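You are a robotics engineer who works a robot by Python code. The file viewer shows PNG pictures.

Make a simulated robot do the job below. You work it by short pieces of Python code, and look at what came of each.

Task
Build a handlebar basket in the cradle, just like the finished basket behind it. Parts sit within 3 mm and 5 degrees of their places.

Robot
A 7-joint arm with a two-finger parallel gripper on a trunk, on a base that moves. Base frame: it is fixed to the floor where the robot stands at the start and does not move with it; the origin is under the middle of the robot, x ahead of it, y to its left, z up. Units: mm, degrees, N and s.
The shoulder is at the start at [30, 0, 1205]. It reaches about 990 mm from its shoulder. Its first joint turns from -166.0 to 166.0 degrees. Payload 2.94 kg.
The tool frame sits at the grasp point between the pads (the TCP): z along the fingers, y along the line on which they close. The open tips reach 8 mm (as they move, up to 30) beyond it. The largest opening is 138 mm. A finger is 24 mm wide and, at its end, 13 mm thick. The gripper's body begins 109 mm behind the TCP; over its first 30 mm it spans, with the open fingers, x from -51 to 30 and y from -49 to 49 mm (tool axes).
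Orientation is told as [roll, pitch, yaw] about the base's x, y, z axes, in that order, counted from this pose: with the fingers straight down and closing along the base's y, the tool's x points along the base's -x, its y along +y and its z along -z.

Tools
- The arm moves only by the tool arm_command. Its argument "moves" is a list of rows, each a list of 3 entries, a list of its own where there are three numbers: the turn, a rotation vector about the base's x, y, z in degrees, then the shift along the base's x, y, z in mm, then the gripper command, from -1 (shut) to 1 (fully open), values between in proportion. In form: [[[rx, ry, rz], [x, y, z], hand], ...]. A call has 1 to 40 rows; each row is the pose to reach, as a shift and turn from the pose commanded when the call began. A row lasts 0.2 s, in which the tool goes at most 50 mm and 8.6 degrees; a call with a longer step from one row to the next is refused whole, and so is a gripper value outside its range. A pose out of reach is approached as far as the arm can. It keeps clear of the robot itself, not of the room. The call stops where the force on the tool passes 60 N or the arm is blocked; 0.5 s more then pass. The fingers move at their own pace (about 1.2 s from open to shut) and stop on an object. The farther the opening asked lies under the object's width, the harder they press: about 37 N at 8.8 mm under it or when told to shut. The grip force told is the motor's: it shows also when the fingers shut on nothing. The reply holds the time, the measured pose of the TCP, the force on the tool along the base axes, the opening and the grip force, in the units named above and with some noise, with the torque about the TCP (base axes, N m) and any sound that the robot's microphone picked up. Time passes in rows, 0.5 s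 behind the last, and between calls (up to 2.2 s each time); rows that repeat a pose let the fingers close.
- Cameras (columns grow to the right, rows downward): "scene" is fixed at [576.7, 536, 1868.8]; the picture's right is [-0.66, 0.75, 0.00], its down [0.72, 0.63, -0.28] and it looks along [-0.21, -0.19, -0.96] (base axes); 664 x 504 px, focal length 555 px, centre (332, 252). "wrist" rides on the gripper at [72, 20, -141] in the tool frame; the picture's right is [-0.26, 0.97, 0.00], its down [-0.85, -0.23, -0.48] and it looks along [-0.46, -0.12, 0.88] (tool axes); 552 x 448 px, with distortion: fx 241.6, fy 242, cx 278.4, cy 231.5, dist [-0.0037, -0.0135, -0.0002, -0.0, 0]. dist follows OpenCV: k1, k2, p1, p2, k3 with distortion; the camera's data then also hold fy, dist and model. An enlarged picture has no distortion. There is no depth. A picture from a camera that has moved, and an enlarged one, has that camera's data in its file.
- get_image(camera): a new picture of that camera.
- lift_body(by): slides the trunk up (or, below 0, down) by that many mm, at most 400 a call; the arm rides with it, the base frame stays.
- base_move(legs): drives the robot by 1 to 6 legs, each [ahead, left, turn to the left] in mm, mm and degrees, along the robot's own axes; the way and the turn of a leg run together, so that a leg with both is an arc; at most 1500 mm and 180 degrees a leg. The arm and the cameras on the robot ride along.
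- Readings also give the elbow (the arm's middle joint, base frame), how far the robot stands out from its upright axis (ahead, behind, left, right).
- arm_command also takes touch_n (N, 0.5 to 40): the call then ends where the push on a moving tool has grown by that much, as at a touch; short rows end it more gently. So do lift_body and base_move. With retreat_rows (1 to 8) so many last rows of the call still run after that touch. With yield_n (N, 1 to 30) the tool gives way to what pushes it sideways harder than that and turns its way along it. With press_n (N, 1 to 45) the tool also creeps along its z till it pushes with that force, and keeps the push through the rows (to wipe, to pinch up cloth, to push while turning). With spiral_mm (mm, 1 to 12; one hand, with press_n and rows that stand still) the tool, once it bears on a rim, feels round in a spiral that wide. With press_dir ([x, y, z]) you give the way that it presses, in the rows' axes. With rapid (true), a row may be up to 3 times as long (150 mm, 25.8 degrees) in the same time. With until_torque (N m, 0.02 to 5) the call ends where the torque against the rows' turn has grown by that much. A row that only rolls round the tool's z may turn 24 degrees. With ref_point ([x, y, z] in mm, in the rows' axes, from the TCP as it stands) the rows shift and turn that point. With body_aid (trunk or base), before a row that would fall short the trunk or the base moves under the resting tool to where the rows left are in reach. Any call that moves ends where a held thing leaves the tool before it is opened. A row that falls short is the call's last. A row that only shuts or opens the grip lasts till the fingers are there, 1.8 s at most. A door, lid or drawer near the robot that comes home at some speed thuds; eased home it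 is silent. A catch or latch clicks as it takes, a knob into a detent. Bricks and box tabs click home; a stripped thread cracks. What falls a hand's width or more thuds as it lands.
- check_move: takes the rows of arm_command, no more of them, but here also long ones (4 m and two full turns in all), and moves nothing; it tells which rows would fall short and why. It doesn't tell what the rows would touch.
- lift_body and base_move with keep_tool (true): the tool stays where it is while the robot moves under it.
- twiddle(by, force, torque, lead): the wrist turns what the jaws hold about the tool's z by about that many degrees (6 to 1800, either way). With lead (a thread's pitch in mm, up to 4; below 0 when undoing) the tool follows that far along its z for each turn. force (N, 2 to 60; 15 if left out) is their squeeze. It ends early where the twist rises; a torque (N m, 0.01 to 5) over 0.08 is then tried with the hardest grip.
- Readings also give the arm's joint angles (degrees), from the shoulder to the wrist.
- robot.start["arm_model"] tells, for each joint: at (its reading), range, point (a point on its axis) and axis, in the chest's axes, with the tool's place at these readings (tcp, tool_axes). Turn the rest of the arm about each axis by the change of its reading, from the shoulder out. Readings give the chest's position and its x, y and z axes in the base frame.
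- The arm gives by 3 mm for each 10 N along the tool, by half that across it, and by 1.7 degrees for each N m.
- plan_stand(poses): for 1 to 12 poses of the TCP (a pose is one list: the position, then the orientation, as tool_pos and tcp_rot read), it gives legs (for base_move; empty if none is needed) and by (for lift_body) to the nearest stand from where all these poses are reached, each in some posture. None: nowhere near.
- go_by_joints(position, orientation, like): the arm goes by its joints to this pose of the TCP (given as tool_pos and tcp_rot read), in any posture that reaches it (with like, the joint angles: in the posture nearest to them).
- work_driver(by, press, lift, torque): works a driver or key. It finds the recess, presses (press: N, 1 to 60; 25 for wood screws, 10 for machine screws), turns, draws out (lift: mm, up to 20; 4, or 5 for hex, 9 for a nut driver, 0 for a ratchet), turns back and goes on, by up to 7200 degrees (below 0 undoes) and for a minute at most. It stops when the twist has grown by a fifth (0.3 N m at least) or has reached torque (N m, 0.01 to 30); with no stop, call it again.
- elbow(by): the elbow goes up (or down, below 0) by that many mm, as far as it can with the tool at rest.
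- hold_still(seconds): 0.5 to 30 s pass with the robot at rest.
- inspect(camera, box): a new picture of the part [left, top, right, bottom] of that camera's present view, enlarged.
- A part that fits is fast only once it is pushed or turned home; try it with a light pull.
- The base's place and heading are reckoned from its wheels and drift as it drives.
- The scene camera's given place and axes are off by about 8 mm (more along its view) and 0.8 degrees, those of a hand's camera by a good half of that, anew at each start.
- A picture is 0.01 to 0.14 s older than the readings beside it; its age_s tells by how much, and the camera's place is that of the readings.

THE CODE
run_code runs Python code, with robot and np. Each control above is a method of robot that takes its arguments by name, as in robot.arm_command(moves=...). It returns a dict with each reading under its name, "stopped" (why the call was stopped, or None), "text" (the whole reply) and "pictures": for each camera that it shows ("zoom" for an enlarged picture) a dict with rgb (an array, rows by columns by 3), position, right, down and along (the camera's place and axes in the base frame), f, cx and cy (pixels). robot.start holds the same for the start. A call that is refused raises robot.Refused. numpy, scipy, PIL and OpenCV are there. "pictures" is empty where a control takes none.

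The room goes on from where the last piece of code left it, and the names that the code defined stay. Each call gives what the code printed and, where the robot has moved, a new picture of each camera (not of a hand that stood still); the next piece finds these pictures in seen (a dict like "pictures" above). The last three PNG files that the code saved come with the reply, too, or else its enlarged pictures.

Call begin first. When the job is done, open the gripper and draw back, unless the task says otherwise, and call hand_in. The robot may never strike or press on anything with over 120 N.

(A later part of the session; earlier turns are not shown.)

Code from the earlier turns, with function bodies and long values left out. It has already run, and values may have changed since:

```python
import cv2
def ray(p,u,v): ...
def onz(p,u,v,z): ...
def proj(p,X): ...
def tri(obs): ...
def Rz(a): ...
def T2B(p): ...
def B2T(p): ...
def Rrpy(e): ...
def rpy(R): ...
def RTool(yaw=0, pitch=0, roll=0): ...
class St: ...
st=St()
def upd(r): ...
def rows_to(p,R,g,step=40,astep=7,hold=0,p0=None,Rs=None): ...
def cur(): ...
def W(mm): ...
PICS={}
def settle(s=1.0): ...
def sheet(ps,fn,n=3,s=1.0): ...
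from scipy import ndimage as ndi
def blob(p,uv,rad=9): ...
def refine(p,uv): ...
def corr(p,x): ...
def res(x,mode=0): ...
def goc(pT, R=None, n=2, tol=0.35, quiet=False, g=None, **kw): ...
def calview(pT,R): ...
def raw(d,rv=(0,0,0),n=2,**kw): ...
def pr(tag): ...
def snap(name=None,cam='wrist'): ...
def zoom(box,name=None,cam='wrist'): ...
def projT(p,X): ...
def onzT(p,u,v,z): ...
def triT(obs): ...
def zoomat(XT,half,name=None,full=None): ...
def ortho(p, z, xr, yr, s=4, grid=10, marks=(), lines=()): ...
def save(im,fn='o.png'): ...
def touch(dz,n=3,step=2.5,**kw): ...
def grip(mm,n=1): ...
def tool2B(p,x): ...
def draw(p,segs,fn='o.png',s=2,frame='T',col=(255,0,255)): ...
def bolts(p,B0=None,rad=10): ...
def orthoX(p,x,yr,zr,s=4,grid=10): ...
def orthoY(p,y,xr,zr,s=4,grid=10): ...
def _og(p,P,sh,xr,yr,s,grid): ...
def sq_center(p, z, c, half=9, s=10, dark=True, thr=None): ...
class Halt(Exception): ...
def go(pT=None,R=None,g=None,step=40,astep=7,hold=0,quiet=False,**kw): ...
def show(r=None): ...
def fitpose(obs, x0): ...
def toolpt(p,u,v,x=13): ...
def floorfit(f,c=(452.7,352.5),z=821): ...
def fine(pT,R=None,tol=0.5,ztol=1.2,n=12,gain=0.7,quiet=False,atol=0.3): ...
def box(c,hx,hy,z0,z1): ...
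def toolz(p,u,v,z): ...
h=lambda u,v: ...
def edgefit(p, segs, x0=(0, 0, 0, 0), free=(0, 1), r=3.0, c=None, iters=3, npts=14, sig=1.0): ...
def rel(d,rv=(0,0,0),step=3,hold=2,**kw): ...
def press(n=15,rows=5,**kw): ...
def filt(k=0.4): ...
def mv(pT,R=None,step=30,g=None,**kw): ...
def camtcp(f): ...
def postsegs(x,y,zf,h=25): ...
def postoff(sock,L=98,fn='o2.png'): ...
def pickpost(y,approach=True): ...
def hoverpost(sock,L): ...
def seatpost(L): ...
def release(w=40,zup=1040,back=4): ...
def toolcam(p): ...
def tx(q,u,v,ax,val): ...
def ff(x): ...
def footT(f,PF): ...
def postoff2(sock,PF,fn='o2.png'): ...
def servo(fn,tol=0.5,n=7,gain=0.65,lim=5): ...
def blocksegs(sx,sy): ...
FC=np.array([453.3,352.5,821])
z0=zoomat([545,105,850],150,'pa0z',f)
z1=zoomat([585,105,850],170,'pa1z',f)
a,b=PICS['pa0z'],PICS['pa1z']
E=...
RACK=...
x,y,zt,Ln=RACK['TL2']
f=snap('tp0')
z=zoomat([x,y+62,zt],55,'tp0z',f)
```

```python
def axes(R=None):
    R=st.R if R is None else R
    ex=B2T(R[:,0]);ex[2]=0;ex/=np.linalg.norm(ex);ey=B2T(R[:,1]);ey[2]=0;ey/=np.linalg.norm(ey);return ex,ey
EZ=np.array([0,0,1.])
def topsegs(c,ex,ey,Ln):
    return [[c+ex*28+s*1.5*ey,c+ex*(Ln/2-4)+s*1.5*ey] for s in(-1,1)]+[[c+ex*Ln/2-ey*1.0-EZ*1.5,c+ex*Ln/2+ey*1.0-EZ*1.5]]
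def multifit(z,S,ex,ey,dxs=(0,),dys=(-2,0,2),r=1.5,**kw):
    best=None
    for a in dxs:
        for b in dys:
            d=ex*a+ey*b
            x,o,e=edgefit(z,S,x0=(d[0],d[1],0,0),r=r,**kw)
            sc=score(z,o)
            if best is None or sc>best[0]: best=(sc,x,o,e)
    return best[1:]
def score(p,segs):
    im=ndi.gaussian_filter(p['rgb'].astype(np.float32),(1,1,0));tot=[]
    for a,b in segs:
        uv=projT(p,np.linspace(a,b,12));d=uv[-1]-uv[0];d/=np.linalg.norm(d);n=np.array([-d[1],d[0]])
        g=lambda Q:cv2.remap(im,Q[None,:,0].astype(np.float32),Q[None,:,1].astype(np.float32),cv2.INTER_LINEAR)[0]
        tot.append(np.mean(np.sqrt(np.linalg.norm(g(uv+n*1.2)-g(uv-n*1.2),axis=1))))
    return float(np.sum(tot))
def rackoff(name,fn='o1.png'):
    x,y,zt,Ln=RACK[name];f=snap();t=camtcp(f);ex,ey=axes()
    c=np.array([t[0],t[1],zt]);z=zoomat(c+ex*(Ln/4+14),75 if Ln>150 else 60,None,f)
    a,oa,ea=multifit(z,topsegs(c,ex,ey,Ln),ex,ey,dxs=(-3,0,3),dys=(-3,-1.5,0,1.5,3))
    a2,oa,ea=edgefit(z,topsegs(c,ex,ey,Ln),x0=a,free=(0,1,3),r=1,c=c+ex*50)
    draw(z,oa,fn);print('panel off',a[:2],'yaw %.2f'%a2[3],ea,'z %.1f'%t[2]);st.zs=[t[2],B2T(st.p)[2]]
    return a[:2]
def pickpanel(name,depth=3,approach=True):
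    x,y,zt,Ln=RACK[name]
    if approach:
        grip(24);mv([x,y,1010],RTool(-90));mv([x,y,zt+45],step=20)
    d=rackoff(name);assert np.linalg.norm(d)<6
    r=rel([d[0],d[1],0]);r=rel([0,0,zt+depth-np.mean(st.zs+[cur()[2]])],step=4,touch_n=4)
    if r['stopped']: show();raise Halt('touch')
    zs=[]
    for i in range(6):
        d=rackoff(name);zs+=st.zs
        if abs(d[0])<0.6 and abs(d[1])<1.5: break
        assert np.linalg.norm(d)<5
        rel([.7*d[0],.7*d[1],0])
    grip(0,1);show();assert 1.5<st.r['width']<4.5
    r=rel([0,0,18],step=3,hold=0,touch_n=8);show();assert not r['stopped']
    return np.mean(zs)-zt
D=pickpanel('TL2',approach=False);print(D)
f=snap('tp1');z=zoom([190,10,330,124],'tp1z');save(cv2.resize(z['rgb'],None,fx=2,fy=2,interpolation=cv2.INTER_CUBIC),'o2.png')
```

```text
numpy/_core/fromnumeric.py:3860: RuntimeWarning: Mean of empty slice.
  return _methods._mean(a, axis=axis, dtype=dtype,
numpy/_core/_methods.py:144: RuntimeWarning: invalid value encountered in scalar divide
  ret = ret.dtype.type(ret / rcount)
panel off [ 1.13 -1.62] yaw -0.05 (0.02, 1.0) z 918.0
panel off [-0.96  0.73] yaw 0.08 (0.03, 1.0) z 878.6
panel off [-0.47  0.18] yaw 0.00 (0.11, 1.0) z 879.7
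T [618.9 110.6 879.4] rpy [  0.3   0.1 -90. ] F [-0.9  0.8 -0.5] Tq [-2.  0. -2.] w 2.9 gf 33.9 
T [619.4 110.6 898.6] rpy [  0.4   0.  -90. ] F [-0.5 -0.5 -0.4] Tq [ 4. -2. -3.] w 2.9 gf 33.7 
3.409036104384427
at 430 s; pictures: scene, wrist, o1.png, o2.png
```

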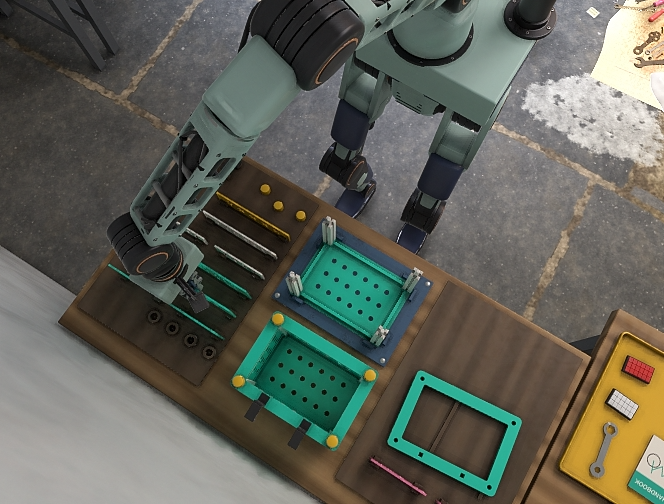

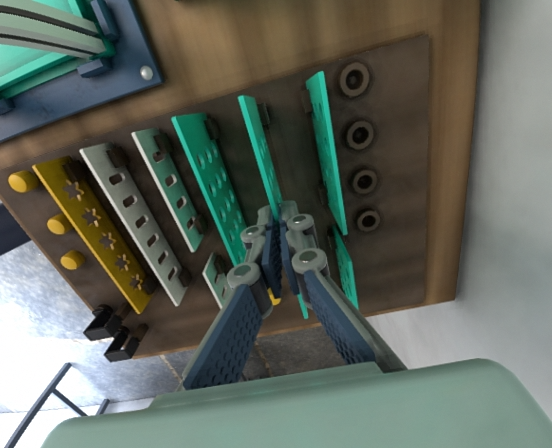

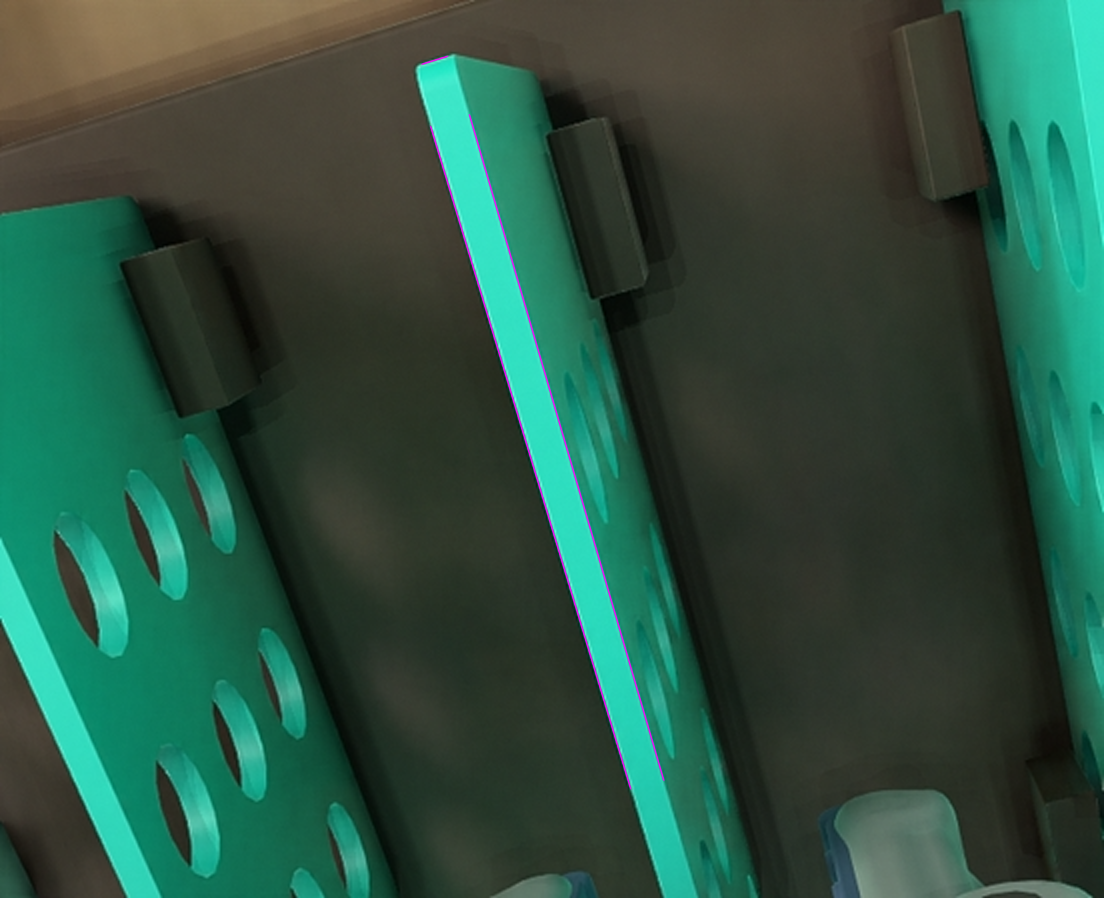

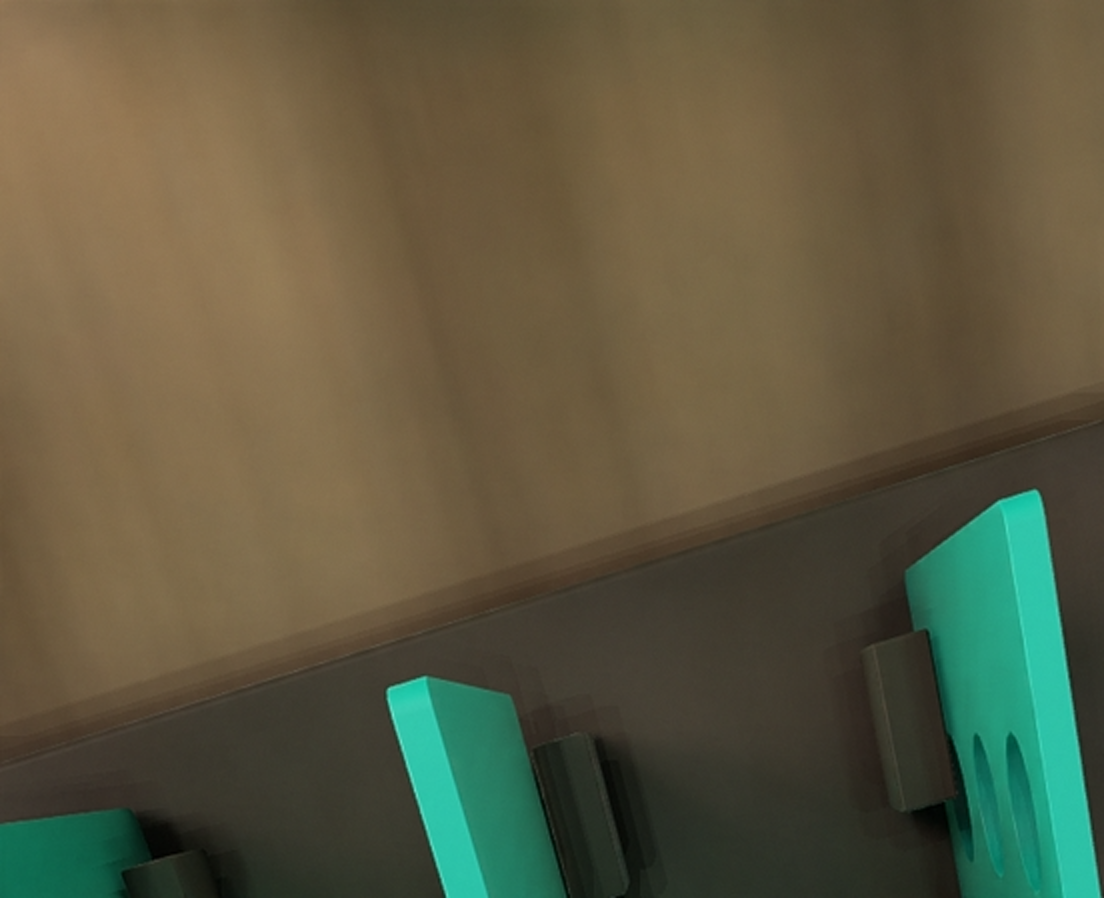

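```python
PH=71.0
def panelhand(Ln,H,D,z,t,ex,ey):
    c=t-EZ*D
    S=topsegs(c,ex,ey,Ln)
    a,oa,ea=multifit(z,S,ex,ey,dxs=(-1.5,0,1.5),dys=(0,))
    return a,oa,ea
mv([619,111,1050],step=20);mv([513.3,150,1050],step=25);mv([513.3,352.5,1050],step=25);mv([513.3,352.5,953+PH+D],step=10);show()
f=snap('ti0');t=camtcp(f);z=zoomat([513,437,960],46,'ti0z',f)
draw(z,box((513.3,442.5),9,9,821,928)[1:2]+[[(513.3,442.5,947)]]+box((t[0],t[1]),1.5,85,t[2]-D-PH,t[2]-D),'o1.png')
z=zoomat([513,267,975],46,'ti0y',f)
draw(z,box((513.3,262.5),9,9,821,928)[1:2]+[[(513.3,262.5,947)]]+box((t[0],t[1]),1.5,85,t[2]-D-PH,t[2]-D),'o2.png')
```

```text
T [ 512.1  353.5 1027.5] rpy [  0.2   0.  -90. ] F [-0.3  0.2  0.2] Tq [ 0. -4. -3.] w 2.9 gf 33.3
at 437 s; pictures: scene, wrist, o1.png, o2.png
```

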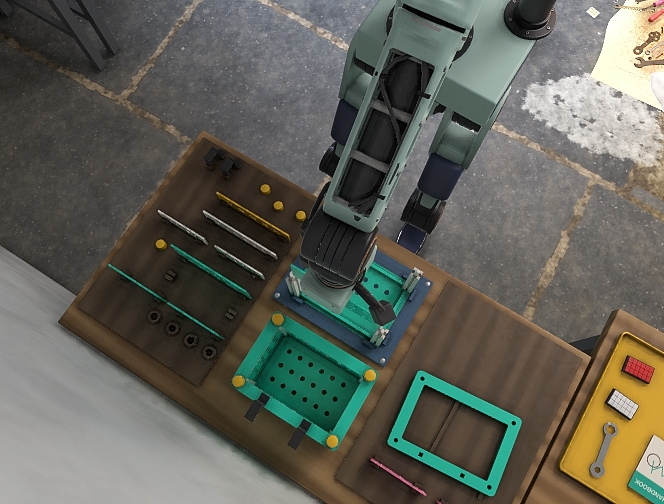

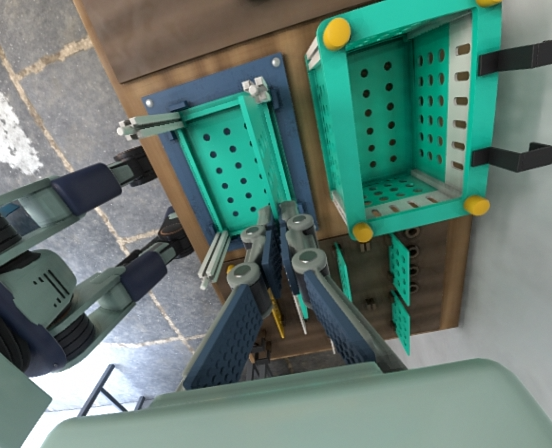

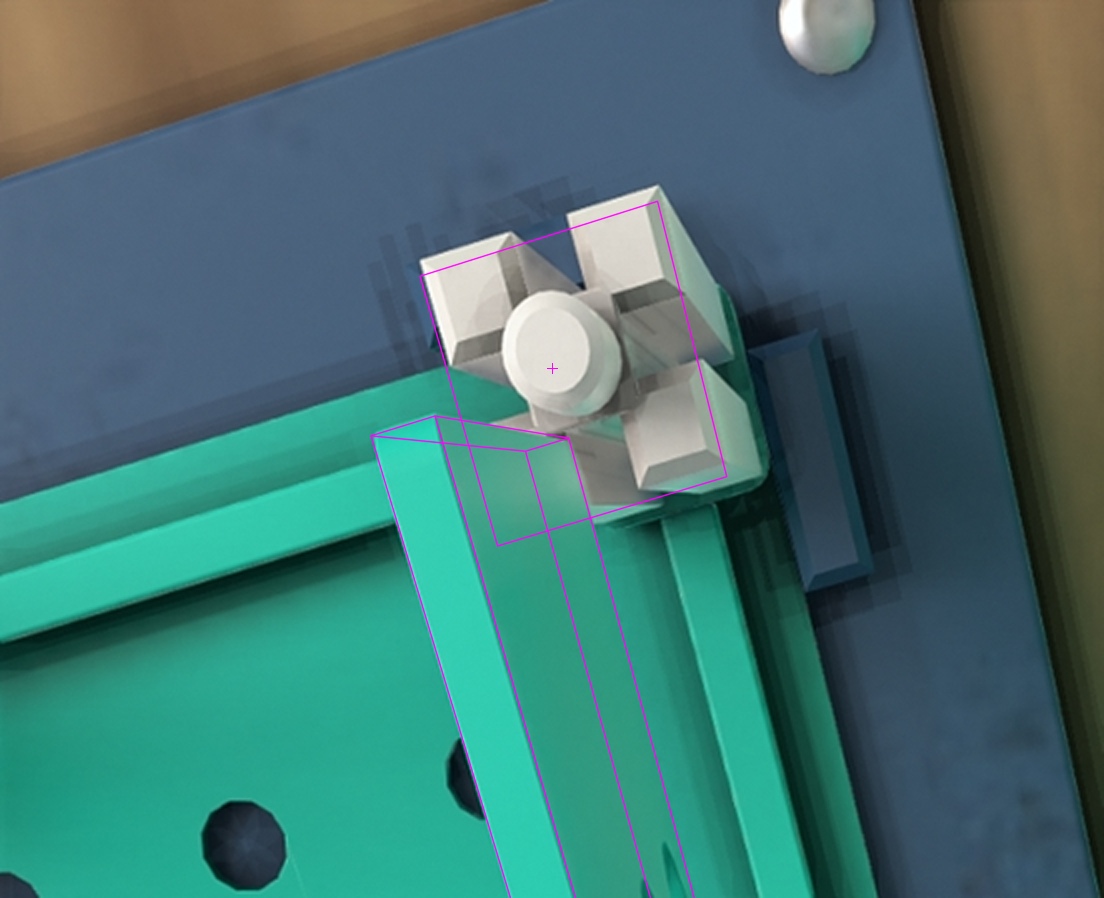

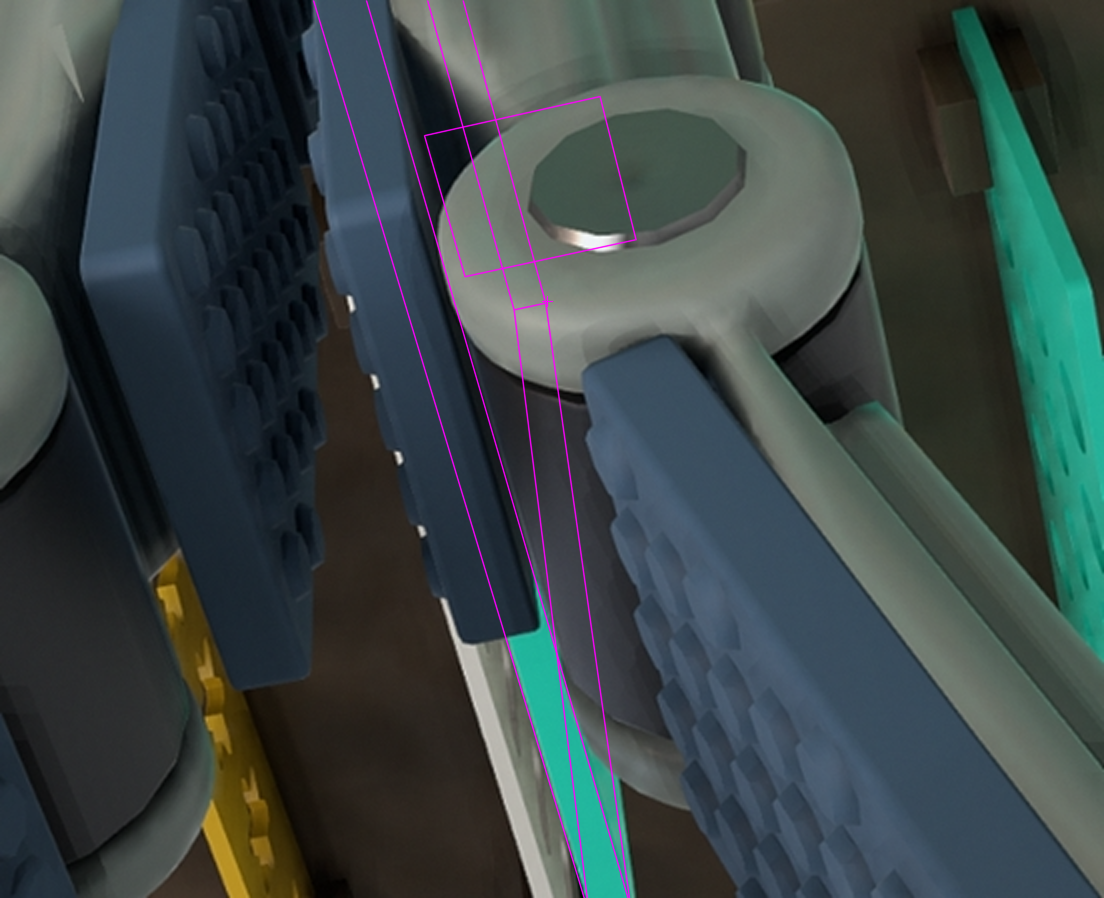

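```python
def floorpose(p,zh=810.5):
    M=[];Q=[]
    for a in(-30,0,30):
        for b in(-60,-36,-12,12,36,60):
            c=FC[:2]+(a,b);im=ortho(p,zh,(c[0]-9,c[0]+9),(c[1]-9,c[1]+9),6,grid=0).astype(float)
            g=im[...,1];m=g<0.5*(g.min()+np.percentile(g,70))
            l,n=ndi.label(m);k=l[54,54]
            if k==0: continue
            yy,xx=np.nonzero(l==k)
            d=np.sqrt(len(xx)/np.pi)*2/6
            if not(8<d<11) or xx.min()==0 or yy.min()==0 or xx.max()==107 or yy.max()==107 or abs(np.std(xx)-np.std(yy))>1.3: continue
            M.append((a,b));Q.append((c[0]+9-yy.mean()/6,c[1]+9-xx.mean()/6))
    M=np.array(M,float);Q=np.array(Q)
    if len(M)<4: return None
    A=np.zeros((2*len(M),4));A[0::2]=np.c_[M[:,0],-M[:,1],np.ones(len(M)),np.zeros(len(M))];A[1::2]=np.c_[M[:,1],M[:,0],np.zeros(len(M)),np.ones(len(M))]
    s=np.linalg.lstsq(A,Q.ravel(),rcond=None)[0]
    return s[2],s[3],np.degrees(np.arctan2(s[1],s[0])),np.hypot(s[0],s[1]),len(M),np.abs(A@s-Q.ravel()).max()
def posttopsegs(c,ex,ey):
    c=np.array([c[0],c[1],928.])
    return [[c-9*ey+ex*3,c-9*ey+ex*8.5],[c+9*ex-ey*8.5,c+9*ex-ey*3],[c+9*ex+ey*3,c+9*ex+ey*8.5],[c+9*ey+ex*3,c+9*ey+ex*8.5],[c+9*ey-ex*3,c+9*ey-ex*8.5]]
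def grooveoff(post,Ln,H,D,fn='o1.png',yaw=False):
    f=snap();t=camtcp(f);ex=B2T(st.R[:,0]);ey=B2T(st.R[:,1]);ez=B2T(st.R[:,2]);hx,hy=axes()
    b=t+ez*(D+H)+ex*Ln/2
    z=zoomat(b-ex*4+EZ*15,46,None,f)
    S=[[b+1.5*ey-ez*4,b+1.5*ey-ez*min(25,H-6)],[b+1.5*ey-ex*3,b+1.5*ey-ex*30]]
    a,oa,ea=multifit(z,S,hx,hy,dxs=(-1.5,0,1.5),dys=(0,),r=1.0)
    tp=t+ez*D
    St=[[tp+ex*(Ln/2-25)+s*1.5*ey,tp+ex*(Ln/2-4)+s*1.5*ey] for s in(-1,1)]+[[tp+ex*Ln/2-ey*1.0+ez*1.5,tp+ex*Ln/2+ey*1.0+ez*1.5]]
    a1,oa1,ea1=multifit(z,St,hx,hy,dxs=(-1.5,0,1.5),dys=(0,),r=1.0)
    c,oc,ec=multifit(z,posttopsegs(post,hx,hy),hx,hy,dxs=(-2,0,2),dys=(-2,0,2),r=1.2)
    d=(np.array(post[:2])+c[:2]-5*hx[:2])-(b[:2]+a[:2])
    draw(z,oa+oc+oa1,fn)
    print('zb %.1f'%b[2],'bot',a[:2],ea,'top',a1[:2],'post',c[:2],ec,'offset',d)
    if yaw:
        fp=floorpose(f);print('floor',None if fp is None else np.round(fp,2),'tool yaw %.2f'%np.degrees(np.arctan2(hy[1],hy[0])))
    st.zb=b[2]
    return d
PBL=FC[:2]+(60,90);PFL=FC[:2]+(-60,90);PFR=FC[:2]+(-60,-90)
d=grooveoff(PBL,170,PH,D,yaw=True)
```

```text
zb 954.7 bot [ 0.02 -0.18] (0.4, 0.64) top [-0.04  1.8 ] post [0.34 0.94] (0.21, 0.96) offset [1.24 0.57]
floor [452.72 353.05  -0.1    1.01  12.     0.18] tool yaw 0.05
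at 437 s; pictures: o1.png
```

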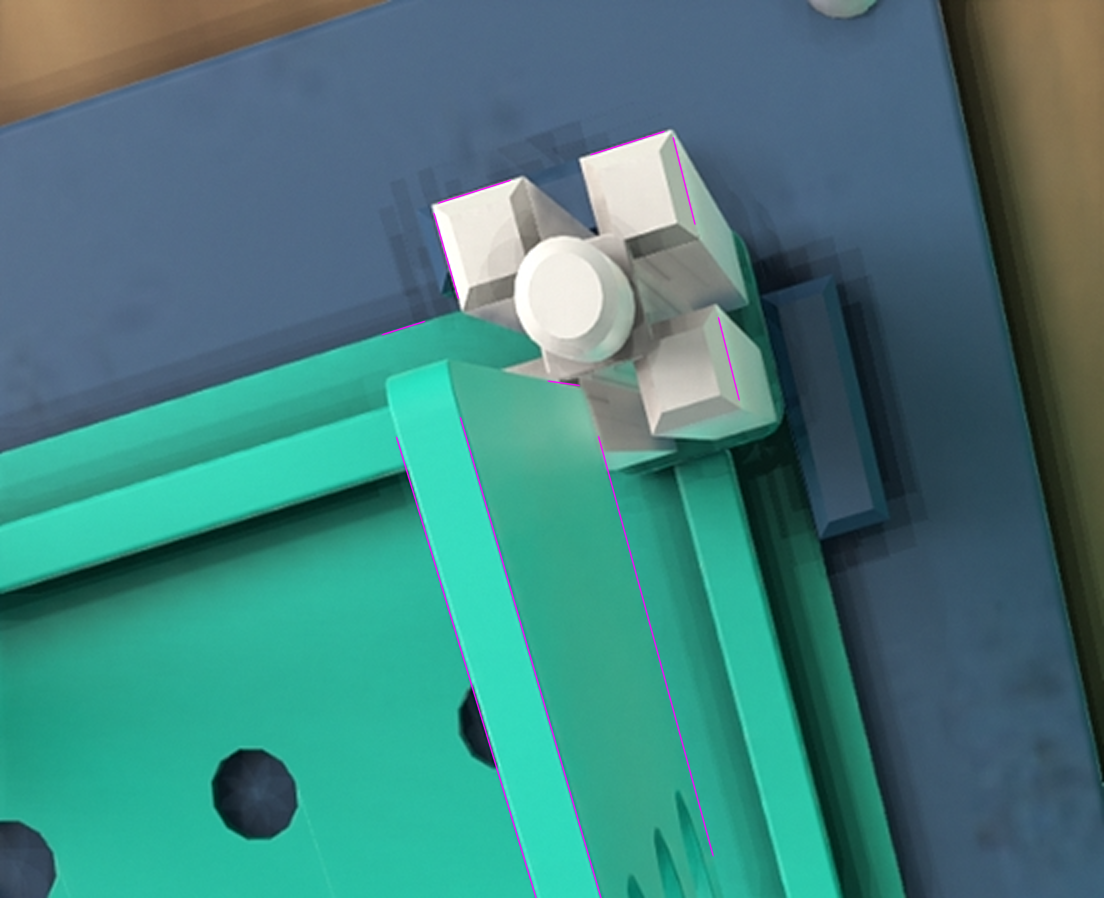

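```python
rel([d[0]*.8,d[1]*.8,0],rv=[0,0,-0.15])
servo(lambda:grooveoff(PBL,170,PH,D),tol=0.7,n=4)
r=rel([0,0,935-st.zb],step=2,hold=0,touch_n=2.5);show()
servo(lambda:grooveoff(PBL,170,PH,D,yaw=True),tol=0.6,n=5)
```

```text
zb 955.0 bot [0.06 0.14] (0.14, 0.71) top [0.02 2.04] post [0.45 1.03] (0.2, 0.96) offset [1.4 0.6]
zb 953.7 bot [-0.32  0.48] (0.21, 0.61) top [0.27 1.86] post [1.44 0.87] (0.03, 0.96) offset [ 1.3  -0.25]
zb 953.6 bot [0.09 0.52] (0.26, 1.0) top [0.05 1.99] post [ 0.74 -0.16] (0.16, 0.99) offset [-1.71  0.03]
zb 955.1 bot [ 0.37 -0.06] (0.17, 0.79) top [0.27 2.56] post [-0.18  0.75] (0.01, 0.96) offset [-0.69  2.27]
T [ 515.1  353.3 1007.8] rpy [  0.2  -0.1 -89.9] F [-0.3  0.8 -0.8] Tq [ 1. -2.  0.] w 2.9 gf 33.6 
zb 934.2 bot [0.75 0.11] (0.47, 1.0) top [0.29 2.41] post [ 1.18 -0.2 ] (0.19, 0.97) offset [-0.15  0.13]
floor [453.85 352.    -0.14   1.01  12.     0.17] tool yaw 0.15
at 443 s; pictures: scene, wrist, o1.png
```

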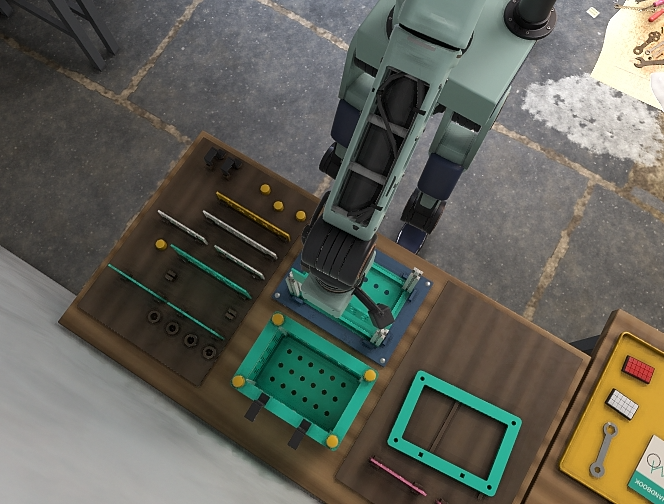

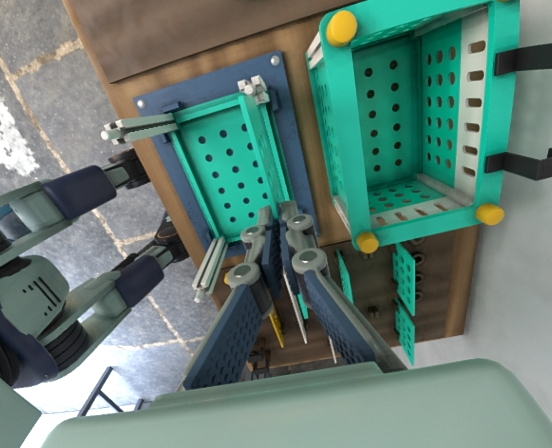

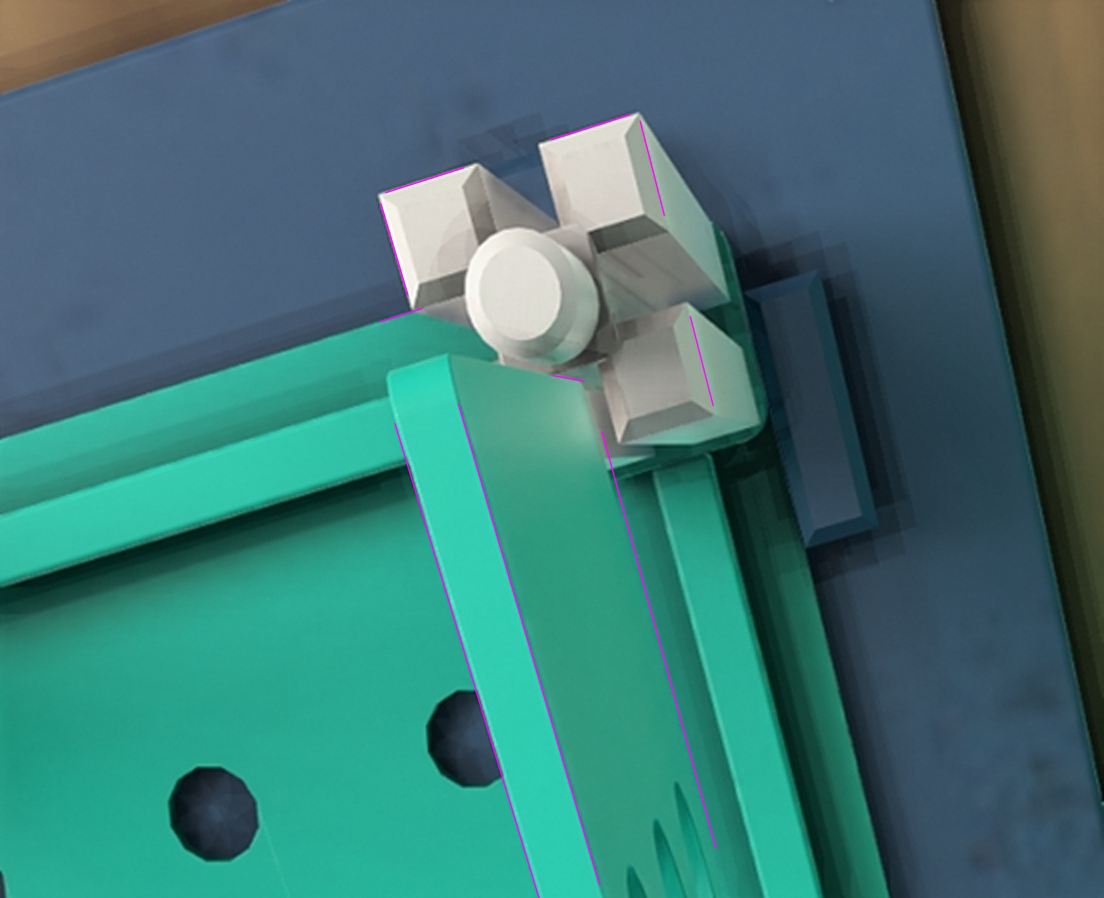

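```python
def ends(fn='o2.png'):
    a=zoom([215,60,295,125]);b=zoom([265,270,345,335]);sheet([a,b],fn,2)
r=rel([0,0,-14],step=1.2,hold=0,touch_n=2.5);show()
d=grooveoff(PBL,170,PH,D);ends()
```

```text
T [515.2 353.3 993.8] rpy [  0.1   0.  -90.3] F [-0.4  0.8 -0.3] Tq [-0.  3. -1.] w 2.9 gf 33.4 
    ['heard: pop, pop']
zb 919.9 bot [0.52 0.18] (0.02, 1.0) top [0.38 0.43] post [1.9 1.1] (0.17, 0.97) offset [-0.45 -0.15]
at 446 s; pictures: scene, wrist, o1.png, o2.png
```

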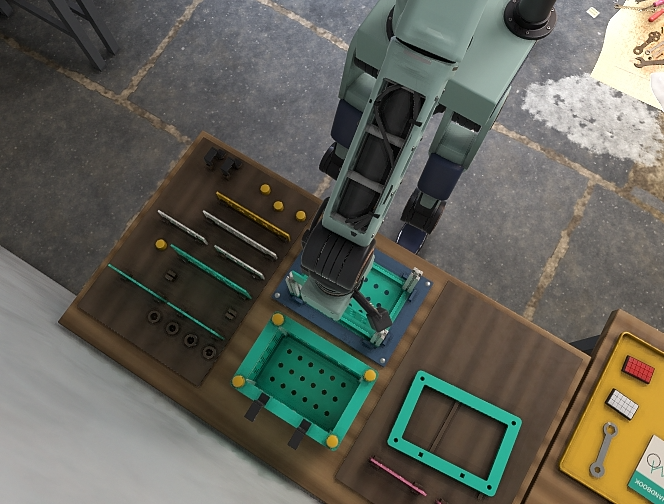

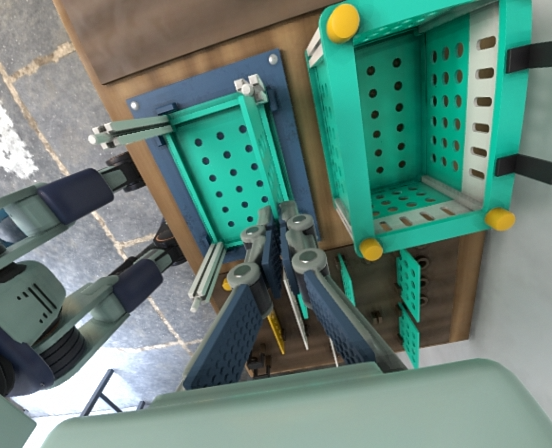

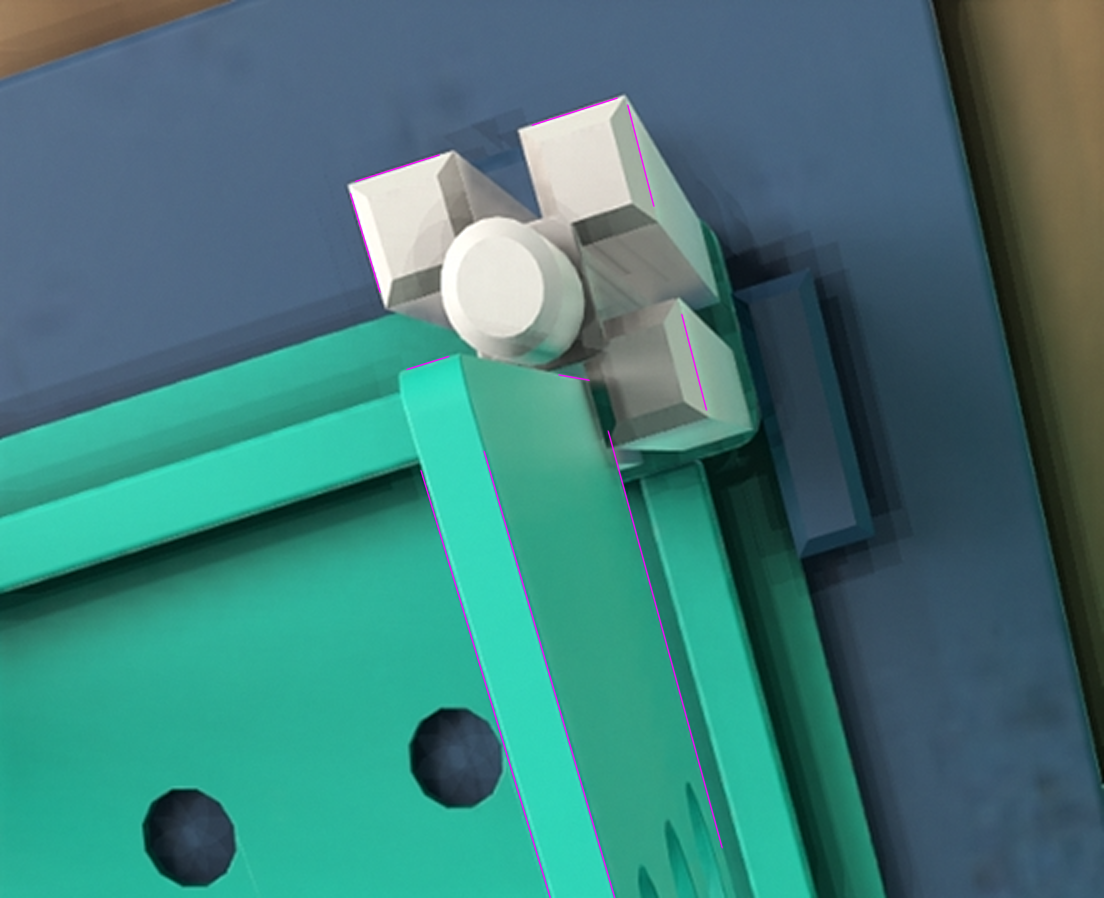

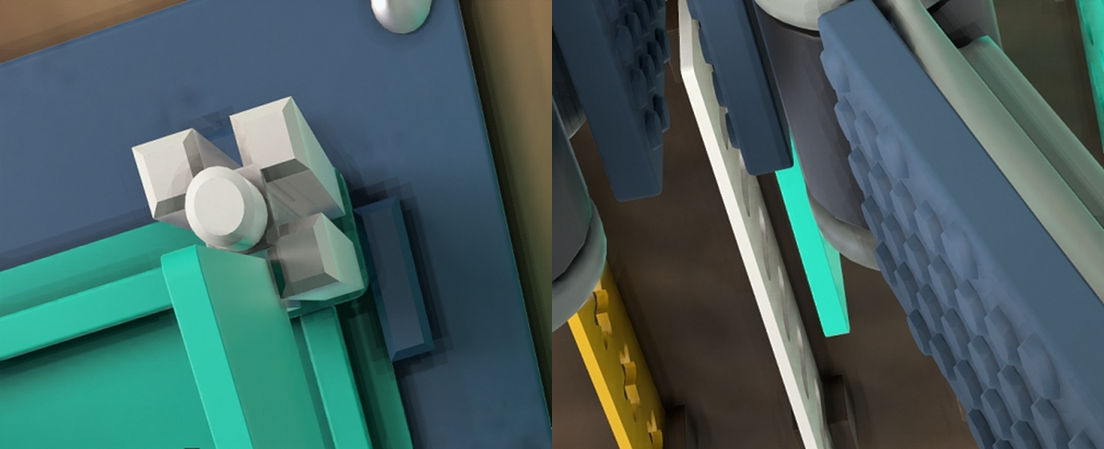

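```python
print(st.r['text'])
a=zoom([270,205,360,315],cam='scene');b=zoom([355,255,445,360],cam='scene')
sheet([a,b],'o1.png',2)
f=snap('pop');z=zoom([60,40,330,330]);S=[]
for c in (PBL,PFL,PFR): c=c+[1,0.5];S+=box(c,9,9,821,928)+[[(c[0],c[1],947)]]
draw(z,S,'o2.png')
```

```text
t: 445.9
tool_pos: [446.4, 437.0, 993.8]
tcp_rot: [0.1, 0.0, -80.4]
ft_force: [-0.5, 0.7, -0.3]
wrist_torque: [-0.01, 0.03, -0.01]
width: 2.9
gripper_force: 33.4
joint angles: [-24.8, 32.0, -14.9, 104.6, 11.2, 44.7, 93.8]
elbow: [182.7, 365.9, 1492.5]
joints allow a turn about the tool's z of: [120.0, -320.0]
trunk travel left (down, up): [-423.0, 30.0]
robot x, y, heading: [-33.5, 245.9, 9.5]
stands out: [550.0, 283.0, 290.0, 283.0]
chest position: [-30.8, 245.4, 1203.1]
chest axes: [[0.9866, 0.1629, 0.0], [-0.1629, 0.9866, 0.0], [0.0, 0.0, 1.0]]
heard: pop, pop
at 446 s; pictures: o1.png, o2.png
```

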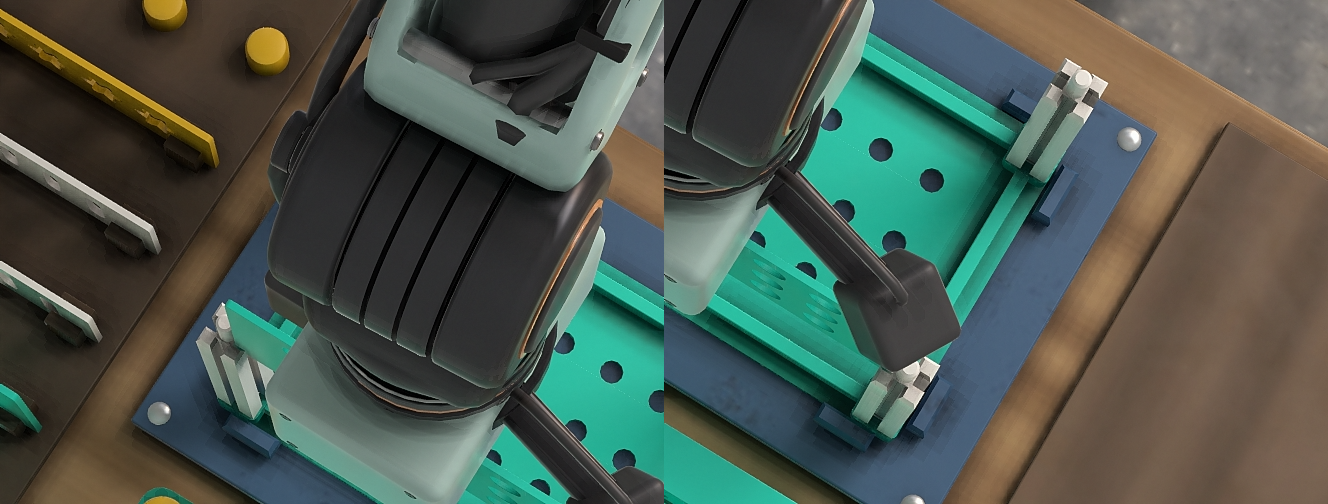

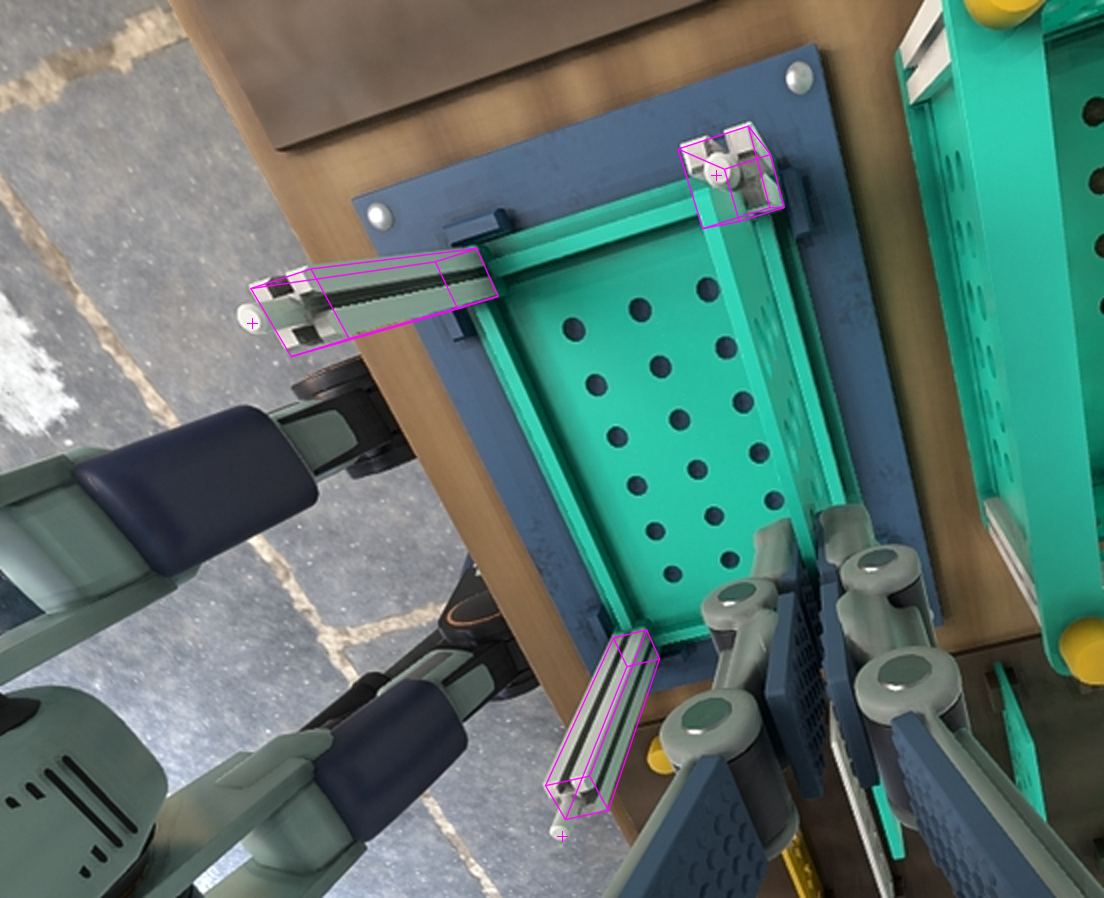

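```python
r=rel([0,0,-50],step=2.5,hold=0,touch_n=5);show()
d=grooveoff(PBL,170,PH,D)
if not r['stopped']:
    r=rel([0,0,-(st.zb-821+5)],step=2,hold=0,touch_n=5);show()
f=snap();print(camtcp(f)[2]-D-PH)
ends()
```

```text
T [514.6 353.4 943.7] rpy [  0.1   0.  -90.3] F [-0.3 -0.5 -0.8] Tq [ 2.  5. -1.] w 2.9 gf 33.5 
zb 869.7 bot [ 0.   -1.14] (0.27, 0.96) top [0.05 0.88] post [0.14 0.55] (0.26, 0.93) offset [-0.34  1.29]
T [514.1 353.4 893.8] rpy [  0.1   0.1 -90.2] F [0.2 0.3 0.7] Tq [0. 2. 3.] w 2.9 gf 33.4 STOP stopped in row 27: the force on the tool changed by as much as was asked; the commanded pose now lies on the row's line, as far along as the tool got
818.5616723187203
at 456 s; pictures: scene, wrist, o1.png, o2.png
```

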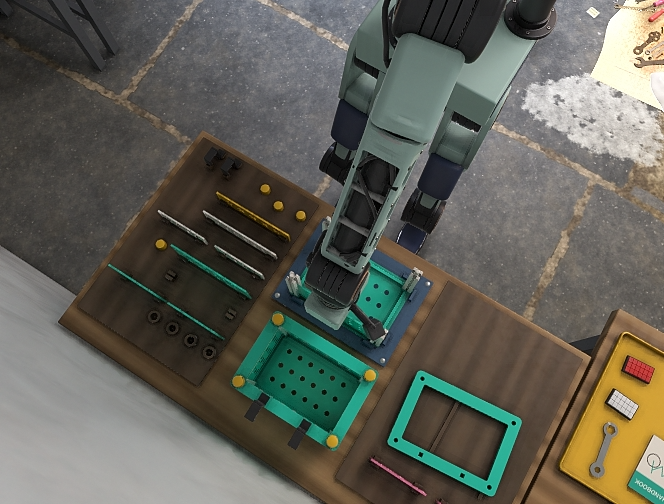

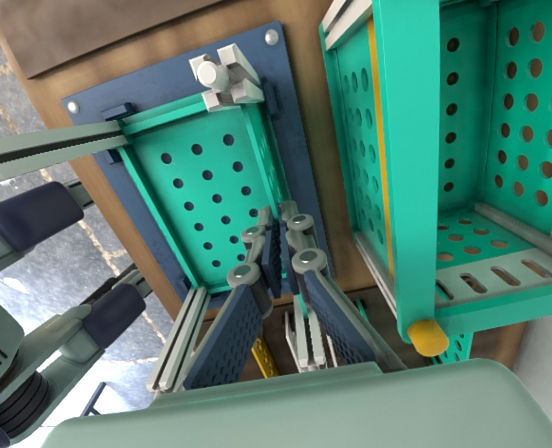

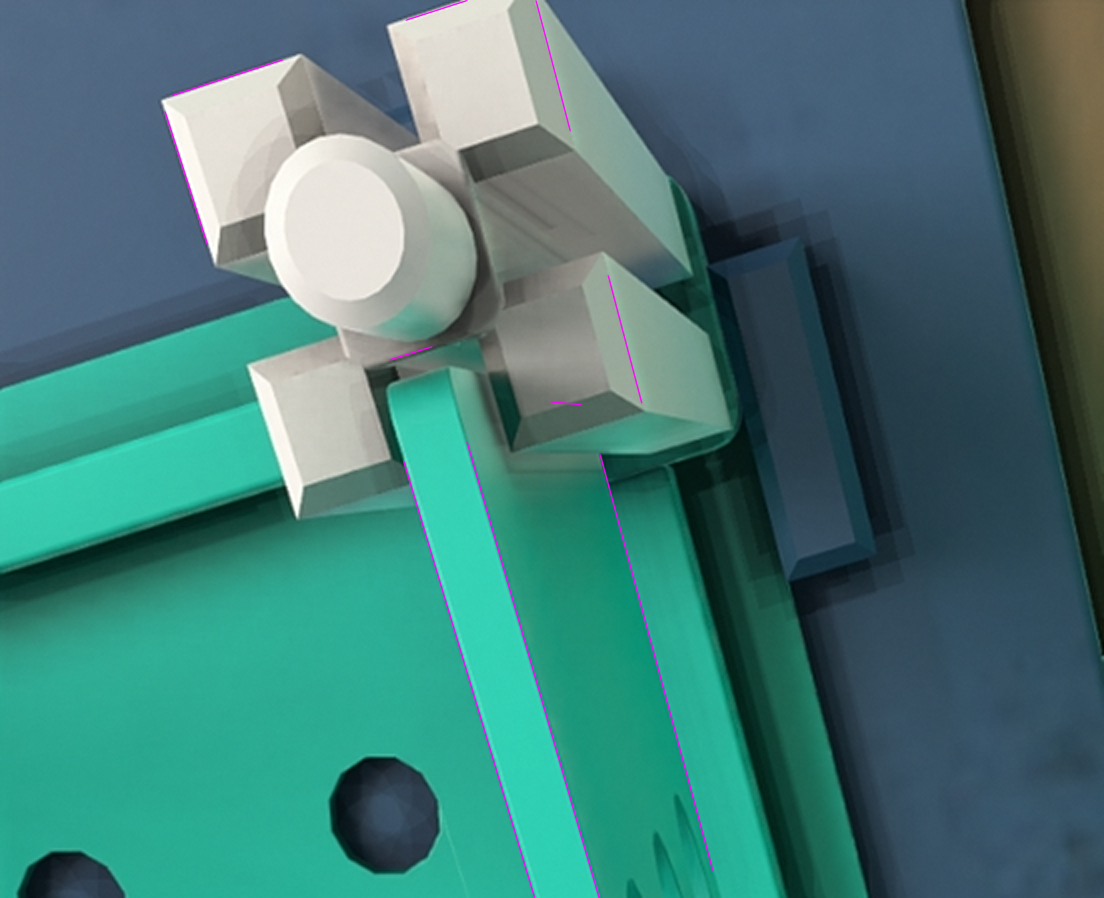

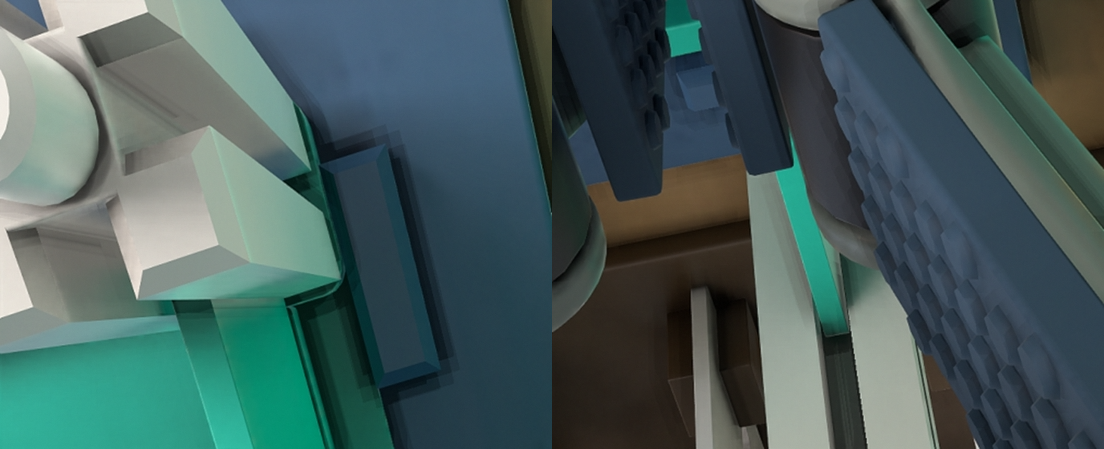

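```python
press(8)
release(w=24,zup=1000,back=2)
def topost(c,zt=918):
    grip(38)
    mv([c[0],c[1],1000]);mv([c[0],c[1],985])
    r=mv([c[0],c[1],zt],step=5,touch_n=5)
    if r['stopped']: show();raise Halt('touch')
    for i in range(5):
        f=snap();t=camtcp(f);z=zoomat([t[0],t[1]+3,850],55,None,f)
        a,oa,ea=edgefit(z,postsegs(t[0],t[1],821,40),r=3.5);print('post off',a[:2],ea)
        if abs(a[0])<0.6 and abs(a[1])<1.5: break
        rel([.6*a[0],.6*a[1],0])
    assert ea[0]<0.5 and np.linalg.norm(a[:2])<2
topost(PBL+[.5,.3])
grip(0,1);show()
a=zoom([235,140,325,213])
press(15)
rel([0,0,4.5]);settle(.5);show()
rel([0,0,4],step=1,touch_n=8);settle(1);show();print(st.r.get('mean force'))
b=zoom([235,140,325,213]);sheet([a,b],'o1.png',2)
```

```text
T [514.2 353.5 893.8] rpy [  0.1   0.1 -90.2] F [-1.2  0.8  6.6] Tq [0. 8. 0.] w 2.9 gf 33.8 
T [516.1 355.5 997.6] rpy [  0.2   0.1 -90.2] F [-0.1 -0.3 -0.4] Tq [-1.  1.  0.] w 24.1 gf 0.0 
post off [0.02 0.92] (0.43, 1.0)
T [514.6 441.5 916.9] rpy [  0.2   0.  -90.2] F [ 0.1  0.5 -0.2] Tq [ 1.  3. -2.] w 18.2 gf 36.6 
T [514.8 441.5 916.7] rpy [  0.2   0.1 -90.2] F [-2.3 -0.2 15.6] Tq [-6. 16.  0.] w 18.2 gf 36.9 
T [514.8 441.6 916.8] rpy [  0.1  -0.1 -90.4] F [-1.7 -1.1  5.3] Tq [-4.  7.  0.] w 18.2 gf 37.0 
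T [515.5 442.3 918.7] rpy [ -0.1   0.  -90.2] F [-0.5  0.7 -0.6] Tq [ 1.  1. -1.] w 18.2 gf 36.4 
[-0.09, -0.29, 0.04]
at 473 s; pictures: scene, wrist, o1.png
```

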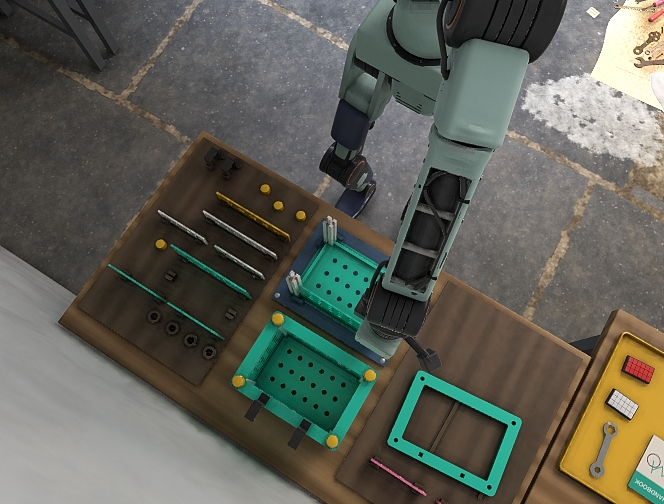

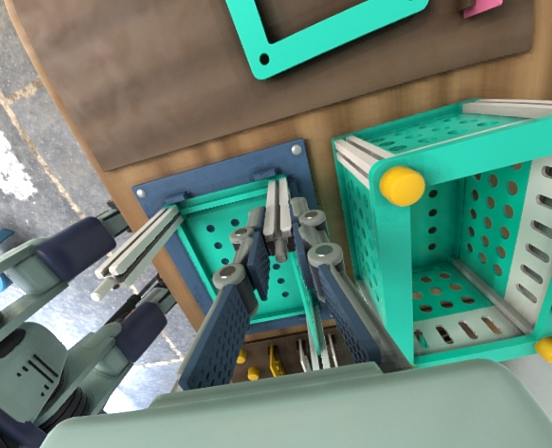

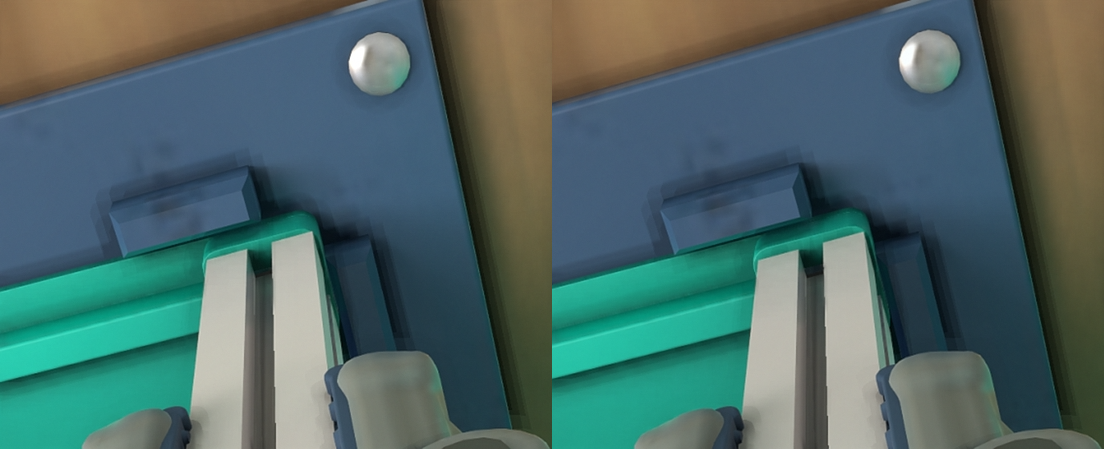

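```python
rel([0,0,4],step=1,touch_n=8);settle(1);show();print(st.r.get('mean force'))
c=zoom([235,140,325,213]);sheet([a,c],'o1.png',2)
```

```text
T [515.7 441.2 921.6] rpy [ -0.1   0.1 -90.2] F [-0.6  0.  -0.5] Tq [-4.  3.  1.] w 18.2 gf 36.6 
[-0.24, -0.17, -0.3]
at 475 s; pictures: scene, wrist, o1.png
```

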